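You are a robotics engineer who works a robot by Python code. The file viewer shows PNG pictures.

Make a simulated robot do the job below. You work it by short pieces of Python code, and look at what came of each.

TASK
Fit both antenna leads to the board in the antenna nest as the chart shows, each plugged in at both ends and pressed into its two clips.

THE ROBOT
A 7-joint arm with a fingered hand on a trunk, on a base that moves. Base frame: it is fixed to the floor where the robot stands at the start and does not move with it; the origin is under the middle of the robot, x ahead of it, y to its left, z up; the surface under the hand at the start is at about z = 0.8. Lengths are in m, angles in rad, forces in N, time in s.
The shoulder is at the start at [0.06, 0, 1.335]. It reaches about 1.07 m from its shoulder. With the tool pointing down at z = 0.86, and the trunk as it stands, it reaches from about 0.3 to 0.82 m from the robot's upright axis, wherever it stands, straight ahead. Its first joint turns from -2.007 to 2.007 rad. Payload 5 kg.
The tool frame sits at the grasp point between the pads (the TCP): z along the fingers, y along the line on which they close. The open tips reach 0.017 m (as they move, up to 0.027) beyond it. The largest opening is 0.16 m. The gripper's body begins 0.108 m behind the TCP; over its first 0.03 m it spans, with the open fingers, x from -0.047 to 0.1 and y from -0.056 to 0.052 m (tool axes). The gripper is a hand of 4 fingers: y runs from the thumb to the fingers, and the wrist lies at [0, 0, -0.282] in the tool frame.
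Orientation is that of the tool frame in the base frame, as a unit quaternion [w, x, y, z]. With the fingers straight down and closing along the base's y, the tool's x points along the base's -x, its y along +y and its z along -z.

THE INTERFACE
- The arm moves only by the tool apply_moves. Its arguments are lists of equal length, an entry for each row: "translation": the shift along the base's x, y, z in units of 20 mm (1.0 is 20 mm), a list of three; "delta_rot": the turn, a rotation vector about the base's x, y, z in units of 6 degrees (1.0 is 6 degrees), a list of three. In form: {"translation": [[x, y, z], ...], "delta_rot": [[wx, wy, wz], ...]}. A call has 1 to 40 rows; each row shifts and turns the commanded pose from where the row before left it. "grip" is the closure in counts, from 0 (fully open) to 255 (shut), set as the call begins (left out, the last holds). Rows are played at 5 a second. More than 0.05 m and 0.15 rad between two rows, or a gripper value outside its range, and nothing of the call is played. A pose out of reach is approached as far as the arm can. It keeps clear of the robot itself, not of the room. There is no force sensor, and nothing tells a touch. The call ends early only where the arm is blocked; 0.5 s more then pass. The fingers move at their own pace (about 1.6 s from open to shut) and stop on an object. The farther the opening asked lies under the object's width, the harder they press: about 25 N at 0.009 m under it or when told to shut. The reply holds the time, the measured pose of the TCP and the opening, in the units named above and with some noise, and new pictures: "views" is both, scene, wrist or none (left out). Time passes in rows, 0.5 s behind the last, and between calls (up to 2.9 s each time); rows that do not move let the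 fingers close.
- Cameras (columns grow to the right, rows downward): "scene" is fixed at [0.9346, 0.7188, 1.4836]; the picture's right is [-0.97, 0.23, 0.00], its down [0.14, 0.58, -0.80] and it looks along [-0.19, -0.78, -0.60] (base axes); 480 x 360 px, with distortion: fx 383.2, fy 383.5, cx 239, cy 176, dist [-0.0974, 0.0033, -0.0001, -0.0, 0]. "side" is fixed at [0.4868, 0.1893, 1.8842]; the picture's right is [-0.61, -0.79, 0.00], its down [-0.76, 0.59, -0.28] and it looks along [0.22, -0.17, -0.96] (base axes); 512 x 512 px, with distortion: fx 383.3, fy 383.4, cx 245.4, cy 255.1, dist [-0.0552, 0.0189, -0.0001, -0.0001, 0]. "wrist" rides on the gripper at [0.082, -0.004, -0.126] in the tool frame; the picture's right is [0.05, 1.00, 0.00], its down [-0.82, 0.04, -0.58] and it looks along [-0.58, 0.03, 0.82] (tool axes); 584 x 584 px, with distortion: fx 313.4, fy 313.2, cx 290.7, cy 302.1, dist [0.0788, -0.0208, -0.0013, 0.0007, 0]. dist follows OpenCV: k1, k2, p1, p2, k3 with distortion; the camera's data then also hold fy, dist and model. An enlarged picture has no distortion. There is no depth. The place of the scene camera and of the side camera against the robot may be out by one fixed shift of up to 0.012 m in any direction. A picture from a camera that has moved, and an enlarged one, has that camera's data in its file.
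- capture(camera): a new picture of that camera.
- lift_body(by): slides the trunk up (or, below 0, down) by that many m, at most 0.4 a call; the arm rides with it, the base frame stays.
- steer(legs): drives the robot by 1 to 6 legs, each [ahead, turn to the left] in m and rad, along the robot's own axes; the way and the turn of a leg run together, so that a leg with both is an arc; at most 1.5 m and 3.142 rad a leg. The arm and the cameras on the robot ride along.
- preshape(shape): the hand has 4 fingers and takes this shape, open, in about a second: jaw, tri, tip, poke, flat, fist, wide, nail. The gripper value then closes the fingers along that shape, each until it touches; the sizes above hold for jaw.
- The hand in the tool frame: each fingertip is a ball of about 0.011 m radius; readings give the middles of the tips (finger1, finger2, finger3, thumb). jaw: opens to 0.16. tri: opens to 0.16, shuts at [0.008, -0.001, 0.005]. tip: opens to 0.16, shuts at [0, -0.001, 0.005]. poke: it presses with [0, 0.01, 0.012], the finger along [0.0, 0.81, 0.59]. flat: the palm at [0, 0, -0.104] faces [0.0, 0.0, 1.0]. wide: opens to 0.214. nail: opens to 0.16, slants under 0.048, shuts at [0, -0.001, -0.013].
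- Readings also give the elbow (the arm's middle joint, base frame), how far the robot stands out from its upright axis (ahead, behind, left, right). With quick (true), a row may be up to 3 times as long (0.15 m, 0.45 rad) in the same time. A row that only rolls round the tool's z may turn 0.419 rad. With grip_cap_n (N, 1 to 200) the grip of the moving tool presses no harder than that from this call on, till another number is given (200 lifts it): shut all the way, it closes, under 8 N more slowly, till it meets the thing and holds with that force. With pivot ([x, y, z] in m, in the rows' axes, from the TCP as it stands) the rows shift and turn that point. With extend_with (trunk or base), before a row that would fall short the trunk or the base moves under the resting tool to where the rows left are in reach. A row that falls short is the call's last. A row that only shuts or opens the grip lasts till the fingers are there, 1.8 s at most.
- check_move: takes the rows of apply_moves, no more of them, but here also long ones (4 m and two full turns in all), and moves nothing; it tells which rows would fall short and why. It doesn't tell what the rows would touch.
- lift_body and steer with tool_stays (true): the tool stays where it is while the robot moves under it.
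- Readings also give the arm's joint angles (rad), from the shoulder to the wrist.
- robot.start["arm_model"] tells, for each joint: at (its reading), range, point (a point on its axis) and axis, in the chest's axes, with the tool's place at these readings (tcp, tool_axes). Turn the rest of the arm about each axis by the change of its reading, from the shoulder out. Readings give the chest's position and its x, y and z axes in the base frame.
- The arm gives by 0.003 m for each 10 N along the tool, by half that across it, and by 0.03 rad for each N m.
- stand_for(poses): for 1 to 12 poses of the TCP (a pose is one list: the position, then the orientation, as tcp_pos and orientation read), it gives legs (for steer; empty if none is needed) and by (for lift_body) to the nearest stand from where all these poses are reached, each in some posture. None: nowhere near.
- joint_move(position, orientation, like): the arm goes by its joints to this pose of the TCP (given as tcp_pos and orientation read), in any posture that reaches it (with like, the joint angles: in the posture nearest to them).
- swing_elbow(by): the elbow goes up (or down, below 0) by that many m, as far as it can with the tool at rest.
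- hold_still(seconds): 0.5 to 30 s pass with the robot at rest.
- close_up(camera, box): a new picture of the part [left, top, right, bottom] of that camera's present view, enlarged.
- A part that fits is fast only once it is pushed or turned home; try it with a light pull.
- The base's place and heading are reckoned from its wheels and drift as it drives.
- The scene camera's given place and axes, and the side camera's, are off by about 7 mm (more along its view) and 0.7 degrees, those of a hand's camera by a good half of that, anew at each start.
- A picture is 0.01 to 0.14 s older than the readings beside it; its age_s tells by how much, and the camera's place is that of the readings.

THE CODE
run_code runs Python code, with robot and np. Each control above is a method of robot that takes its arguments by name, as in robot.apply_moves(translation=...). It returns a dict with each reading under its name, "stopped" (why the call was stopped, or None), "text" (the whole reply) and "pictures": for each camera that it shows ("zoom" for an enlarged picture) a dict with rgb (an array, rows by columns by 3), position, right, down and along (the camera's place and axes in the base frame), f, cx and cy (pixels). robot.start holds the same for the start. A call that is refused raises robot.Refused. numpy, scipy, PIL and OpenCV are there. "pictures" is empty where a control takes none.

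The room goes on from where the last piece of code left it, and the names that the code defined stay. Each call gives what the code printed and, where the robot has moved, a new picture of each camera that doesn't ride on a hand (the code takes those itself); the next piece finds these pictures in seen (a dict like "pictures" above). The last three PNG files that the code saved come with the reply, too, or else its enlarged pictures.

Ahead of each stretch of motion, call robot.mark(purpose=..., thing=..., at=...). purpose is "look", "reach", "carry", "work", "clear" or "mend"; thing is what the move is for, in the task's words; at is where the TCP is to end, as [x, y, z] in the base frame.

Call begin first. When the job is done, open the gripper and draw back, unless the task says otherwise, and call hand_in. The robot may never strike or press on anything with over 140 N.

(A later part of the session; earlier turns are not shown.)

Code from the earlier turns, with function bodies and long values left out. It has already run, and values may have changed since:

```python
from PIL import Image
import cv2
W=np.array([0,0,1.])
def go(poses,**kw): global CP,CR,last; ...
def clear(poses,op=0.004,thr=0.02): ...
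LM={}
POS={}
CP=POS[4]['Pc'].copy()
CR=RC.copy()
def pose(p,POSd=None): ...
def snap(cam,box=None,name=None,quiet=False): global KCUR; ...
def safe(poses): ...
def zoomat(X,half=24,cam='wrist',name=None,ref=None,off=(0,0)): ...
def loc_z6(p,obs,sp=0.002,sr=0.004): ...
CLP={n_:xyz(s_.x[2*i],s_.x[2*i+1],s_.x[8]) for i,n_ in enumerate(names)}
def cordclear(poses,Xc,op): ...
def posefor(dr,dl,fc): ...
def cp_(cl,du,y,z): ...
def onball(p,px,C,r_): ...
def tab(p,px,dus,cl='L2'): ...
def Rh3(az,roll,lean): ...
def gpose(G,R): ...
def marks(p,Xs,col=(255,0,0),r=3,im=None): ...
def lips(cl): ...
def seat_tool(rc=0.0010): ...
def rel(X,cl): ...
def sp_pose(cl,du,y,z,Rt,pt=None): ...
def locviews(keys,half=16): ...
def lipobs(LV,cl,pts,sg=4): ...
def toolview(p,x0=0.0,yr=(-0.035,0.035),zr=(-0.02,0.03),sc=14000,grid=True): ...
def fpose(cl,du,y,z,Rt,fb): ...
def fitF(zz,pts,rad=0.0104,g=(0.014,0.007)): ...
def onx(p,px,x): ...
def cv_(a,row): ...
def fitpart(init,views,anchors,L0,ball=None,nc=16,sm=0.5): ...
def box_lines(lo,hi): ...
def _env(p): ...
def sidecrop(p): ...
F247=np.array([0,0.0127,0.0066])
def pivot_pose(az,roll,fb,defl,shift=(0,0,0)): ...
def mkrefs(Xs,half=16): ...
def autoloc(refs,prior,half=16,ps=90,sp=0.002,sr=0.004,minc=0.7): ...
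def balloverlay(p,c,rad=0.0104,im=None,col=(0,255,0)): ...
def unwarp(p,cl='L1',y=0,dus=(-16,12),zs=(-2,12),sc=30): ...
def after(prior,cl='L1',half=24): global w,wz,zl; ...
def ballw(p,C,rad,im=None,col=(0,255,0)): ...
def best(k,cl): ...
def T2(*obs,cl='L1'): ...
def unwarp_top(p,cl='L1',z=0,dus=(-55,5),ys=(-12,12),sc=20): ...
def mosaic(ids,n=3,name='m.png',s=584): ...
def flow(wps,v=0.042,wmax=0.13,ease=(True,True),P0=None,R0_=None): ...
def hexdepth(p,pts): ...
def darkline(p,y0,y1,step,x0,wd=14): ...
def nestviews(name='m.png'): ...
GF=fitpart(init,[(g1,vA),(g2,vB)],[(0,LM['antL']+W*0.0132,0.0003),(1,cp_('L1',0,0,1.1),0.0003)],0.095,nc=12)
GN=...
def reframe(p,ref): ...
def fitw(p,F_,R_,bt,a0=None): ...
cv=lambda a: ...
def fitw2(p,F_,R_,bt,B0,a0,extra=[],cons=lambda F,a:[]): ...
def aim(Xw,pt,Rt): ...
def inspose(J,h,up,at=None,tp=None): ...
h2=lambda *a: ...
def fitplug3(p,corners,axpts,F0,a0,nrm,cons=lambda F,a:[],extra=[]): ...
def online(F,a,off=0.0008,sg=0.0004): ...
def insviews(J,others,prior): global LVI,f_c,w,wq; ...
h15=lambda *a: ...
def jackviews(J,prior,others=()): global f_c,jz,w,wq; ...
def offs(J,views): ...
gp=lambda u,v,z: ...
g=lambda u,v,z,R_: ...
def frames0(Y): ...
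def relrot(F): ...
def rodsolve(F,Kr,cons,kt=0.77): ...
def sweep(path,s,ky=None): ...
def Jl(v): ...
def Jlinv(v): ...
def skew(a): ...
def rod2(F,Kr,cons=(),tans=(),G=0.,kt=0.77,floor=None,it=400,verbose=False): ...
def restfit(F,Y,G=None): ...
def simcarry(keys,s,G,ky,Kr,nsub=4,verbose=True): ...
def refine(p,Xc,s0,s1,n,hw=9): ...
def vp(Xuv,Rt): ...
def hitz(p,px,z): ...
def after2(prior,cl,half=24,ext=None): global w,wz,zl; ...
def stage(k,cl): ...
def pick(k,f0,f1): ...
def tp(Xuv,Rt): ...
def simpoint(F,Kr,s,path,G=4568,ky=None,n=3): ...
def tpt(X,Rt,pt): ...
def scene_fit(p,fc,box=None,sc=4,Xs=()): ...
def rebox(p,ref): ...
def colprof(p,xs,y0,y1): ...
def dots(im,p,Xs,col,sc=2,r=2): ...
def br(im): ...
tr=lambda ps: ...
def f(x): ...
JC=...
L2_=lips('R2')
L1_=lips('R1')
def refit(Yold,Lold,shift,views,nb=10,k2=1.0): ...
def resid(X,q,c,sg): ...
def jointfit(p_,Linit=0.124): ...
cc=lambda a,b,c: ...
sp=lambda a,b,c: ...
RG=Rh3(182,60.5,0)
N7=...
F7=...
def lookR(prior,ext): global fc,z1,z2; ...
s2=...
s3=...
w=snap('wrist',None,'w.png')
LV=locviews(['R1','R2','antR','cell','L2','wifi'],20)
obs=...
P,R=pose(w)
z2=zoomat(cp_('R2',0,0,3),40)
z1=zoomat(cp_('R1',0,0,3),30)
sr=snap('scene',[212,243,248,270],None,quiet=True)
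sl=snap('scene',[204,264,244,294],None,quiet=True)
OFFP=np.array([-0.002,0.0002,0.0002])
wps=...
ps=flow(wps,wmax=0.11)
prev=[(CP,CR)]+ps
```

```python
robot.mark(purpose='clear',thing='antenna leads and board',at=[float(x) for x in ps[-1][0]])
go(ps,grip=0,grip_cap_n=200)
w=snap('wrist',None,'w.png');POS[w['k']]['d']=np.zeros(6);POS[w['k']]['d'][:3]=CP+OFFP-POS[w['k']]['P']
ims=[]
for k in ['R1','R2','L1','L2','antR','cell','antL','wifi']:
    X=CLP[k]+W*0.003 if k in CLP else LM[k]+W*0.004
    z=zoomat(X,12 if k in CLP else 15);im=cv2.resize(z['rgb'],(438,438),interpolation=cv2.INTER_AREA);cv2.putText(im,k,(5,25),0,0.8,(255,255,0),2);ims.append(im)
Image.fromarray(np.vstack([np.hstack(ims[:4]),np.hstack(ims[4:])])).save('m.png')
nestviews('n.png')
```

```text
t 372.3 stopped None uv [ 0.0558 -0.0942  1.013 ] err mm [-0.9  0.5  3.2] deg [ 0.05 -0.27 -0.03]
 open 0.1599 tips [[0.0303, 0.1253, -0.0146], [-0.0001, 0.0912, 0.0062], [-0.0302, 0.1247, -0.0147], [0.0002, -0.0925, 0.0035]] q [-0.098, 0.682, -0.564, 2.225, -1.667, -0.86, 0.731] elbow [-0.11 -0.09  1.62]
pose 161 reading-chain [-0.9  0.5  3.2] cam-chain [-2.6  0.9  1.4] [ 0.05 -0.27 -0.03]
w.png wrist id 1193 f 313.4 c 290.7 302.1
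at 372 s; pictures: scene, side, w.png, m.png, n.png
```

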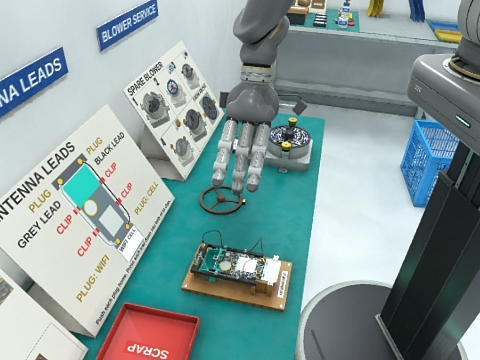

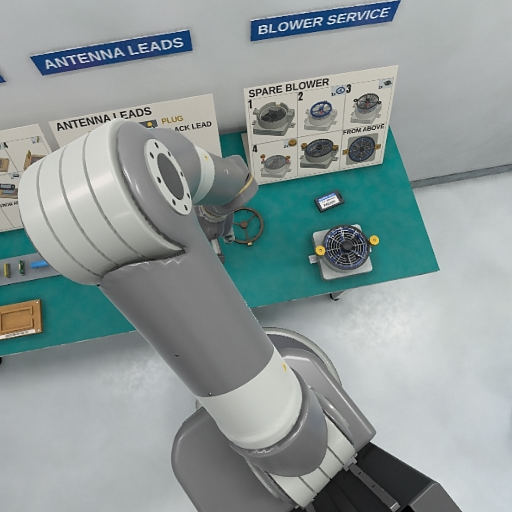

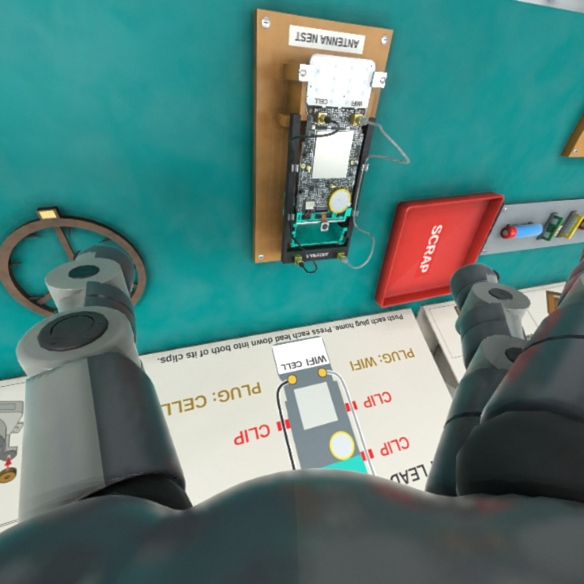

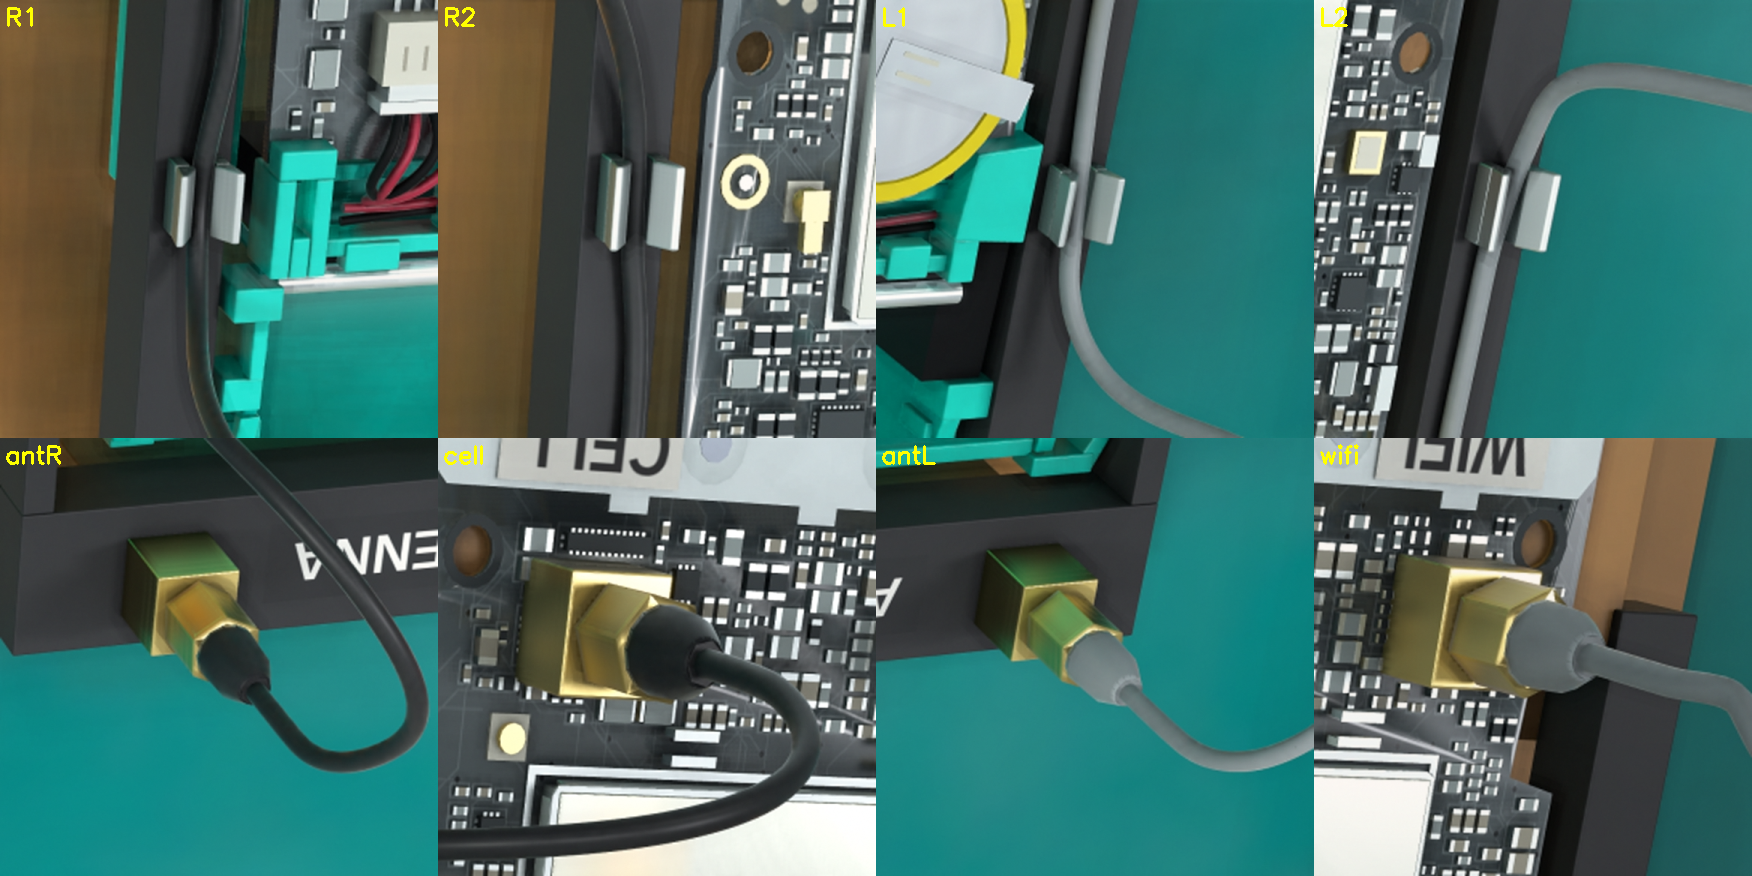

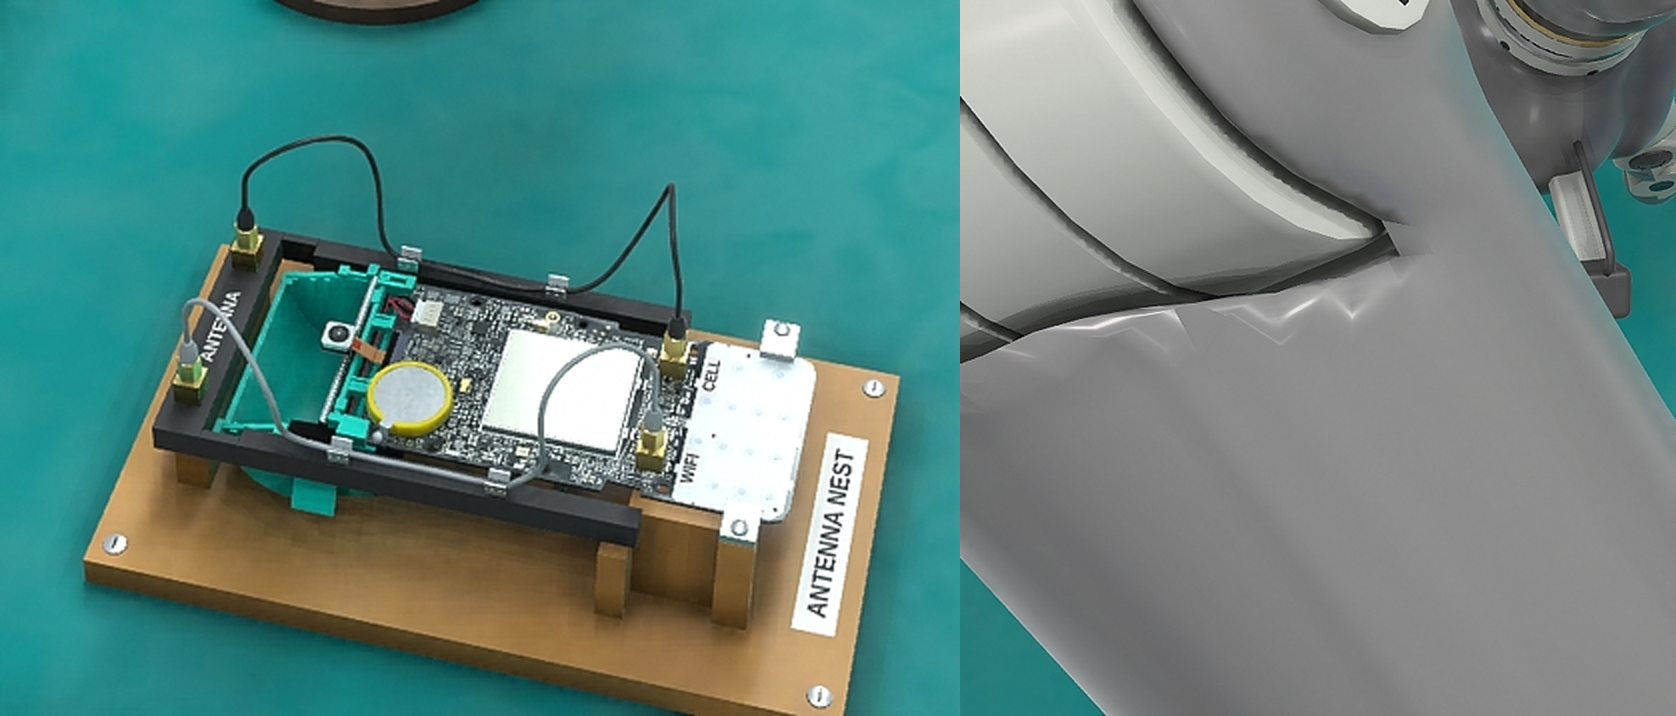

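```python
last=robot.hold_still(seconds=2)
a=robot.start['pictures']['scene']['rgb'];b=robot.capture(camera='scene')['pictures']['scene']['rgb']
c=robot.start['pictures']['side']['rgb'];d=robot.capture(camera='side')['pictures']['side']['rgb']
Image.fromarray(np.hstack([cv2.resize(x,None,fx=1.8,fy=1.8,interpolation=cv2.INTER_CUBIC) for x in (a,b)])).save('a1.png')
Image.fromarray(np.hstack([cv2.resize(x,None,fx=1.6,fy=1.6,interpolation=cv2.INTER_CUBIC) for x in (c,d)])).save('a2.png')
sr=snap('scene',[196,226,268,280],None,quiet=True);sl=snap('scene',[186,246,266,306],None,quiet=True)
Image.fromarray(np.hstack([cv2.resize(p['rgb'][:358],None,fx=1.8,fy=1.8,interpolation=cv2.INTER_CUBIC) for p in (sr,sl)])).save('a3.png')
```

```text
pose 162 reading-chain [-0.9  0.5  3. ] cam-chain [-2.7  0.8  1.3] [ 0.05 -0.27 -0.03]
at 374 s; pictures: scene, side, a1.png, a2.png, a3.png
```

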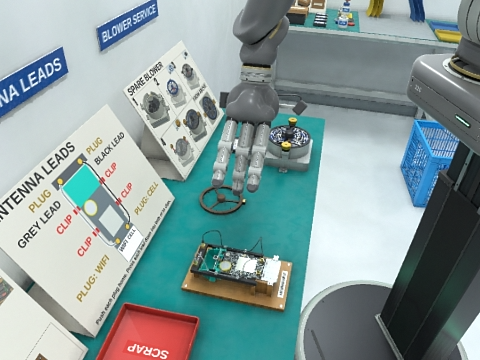

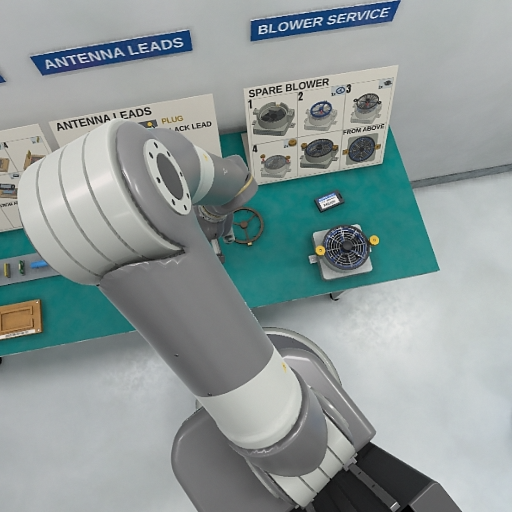

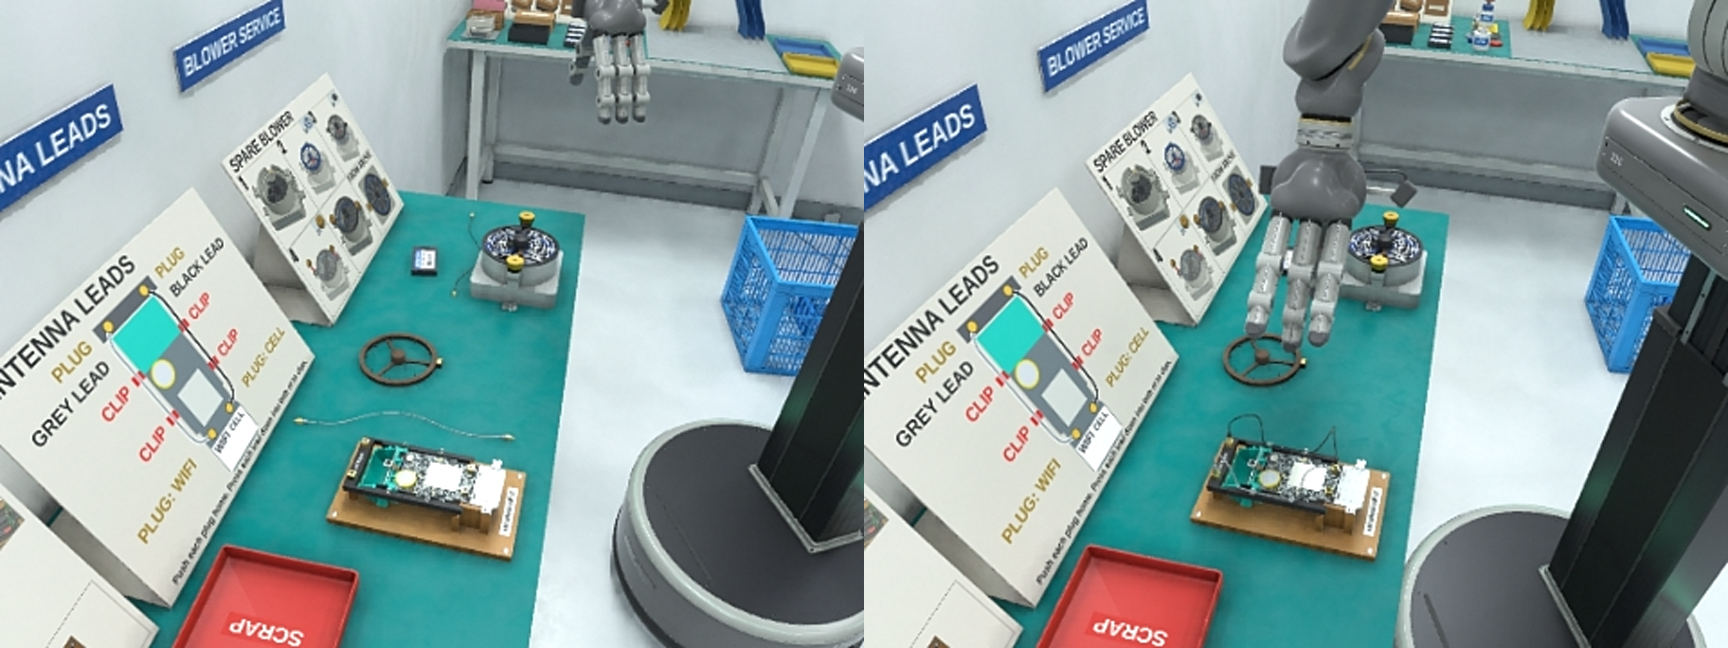

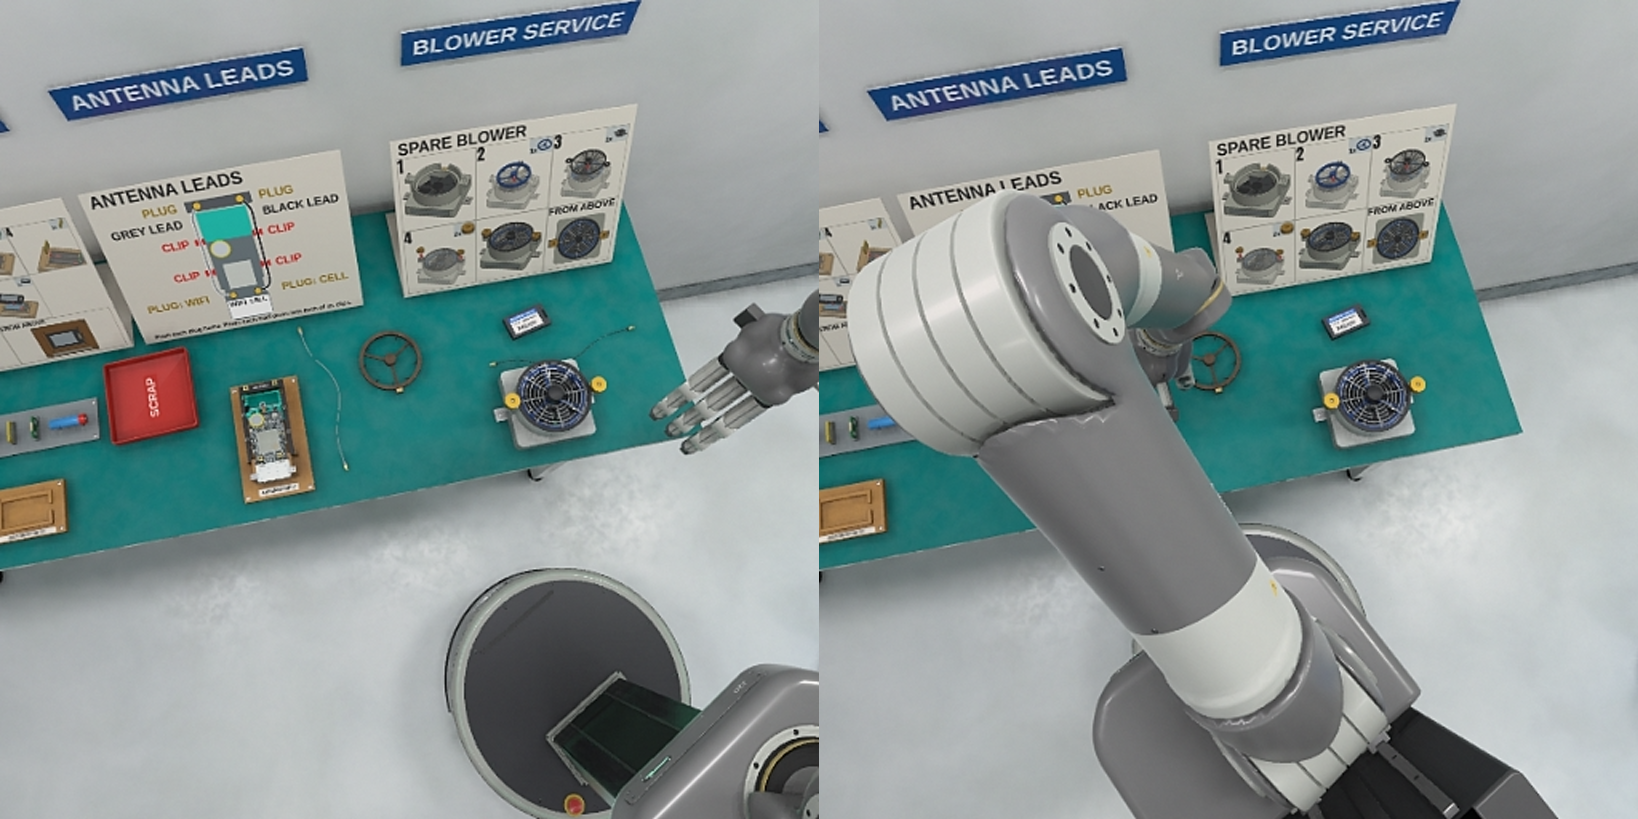

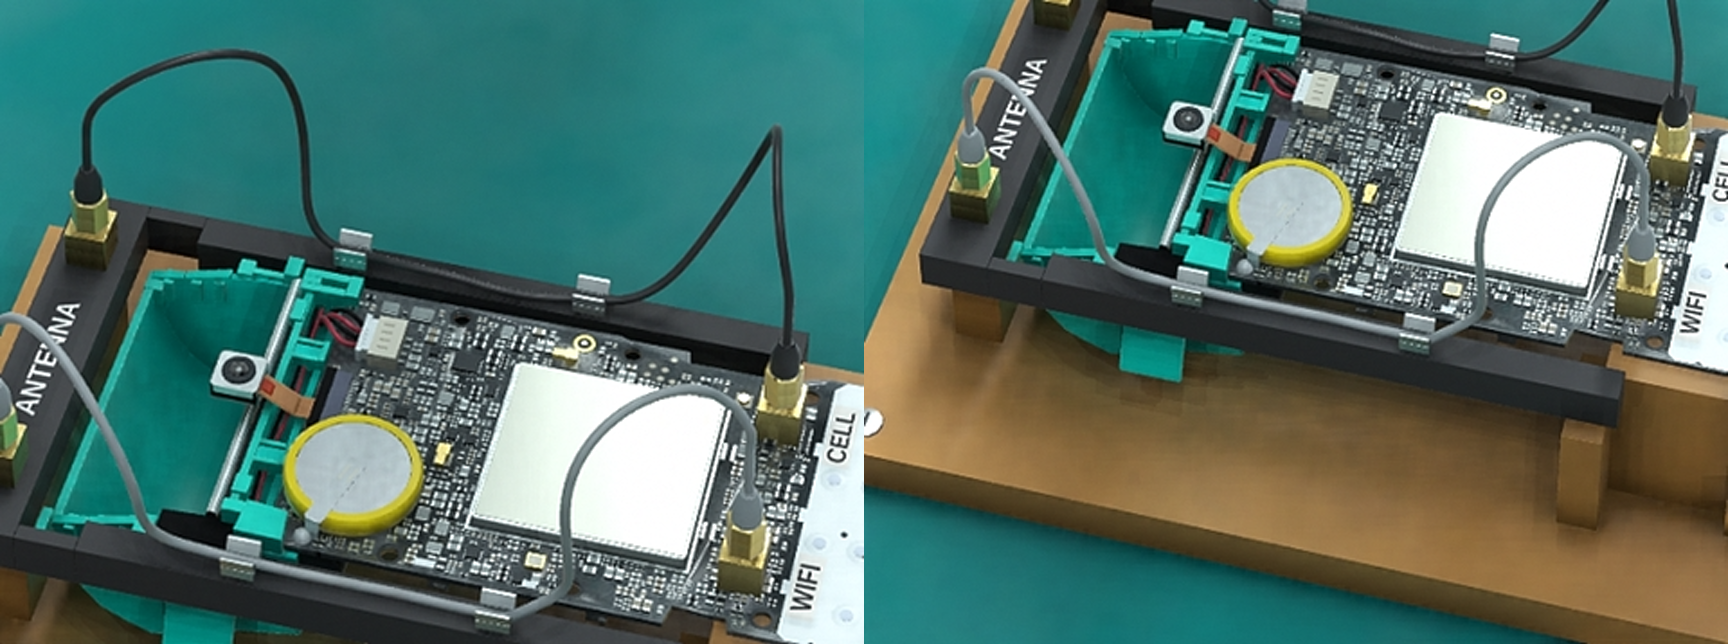

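Request:
hand_in()

```text
Handed in.
```

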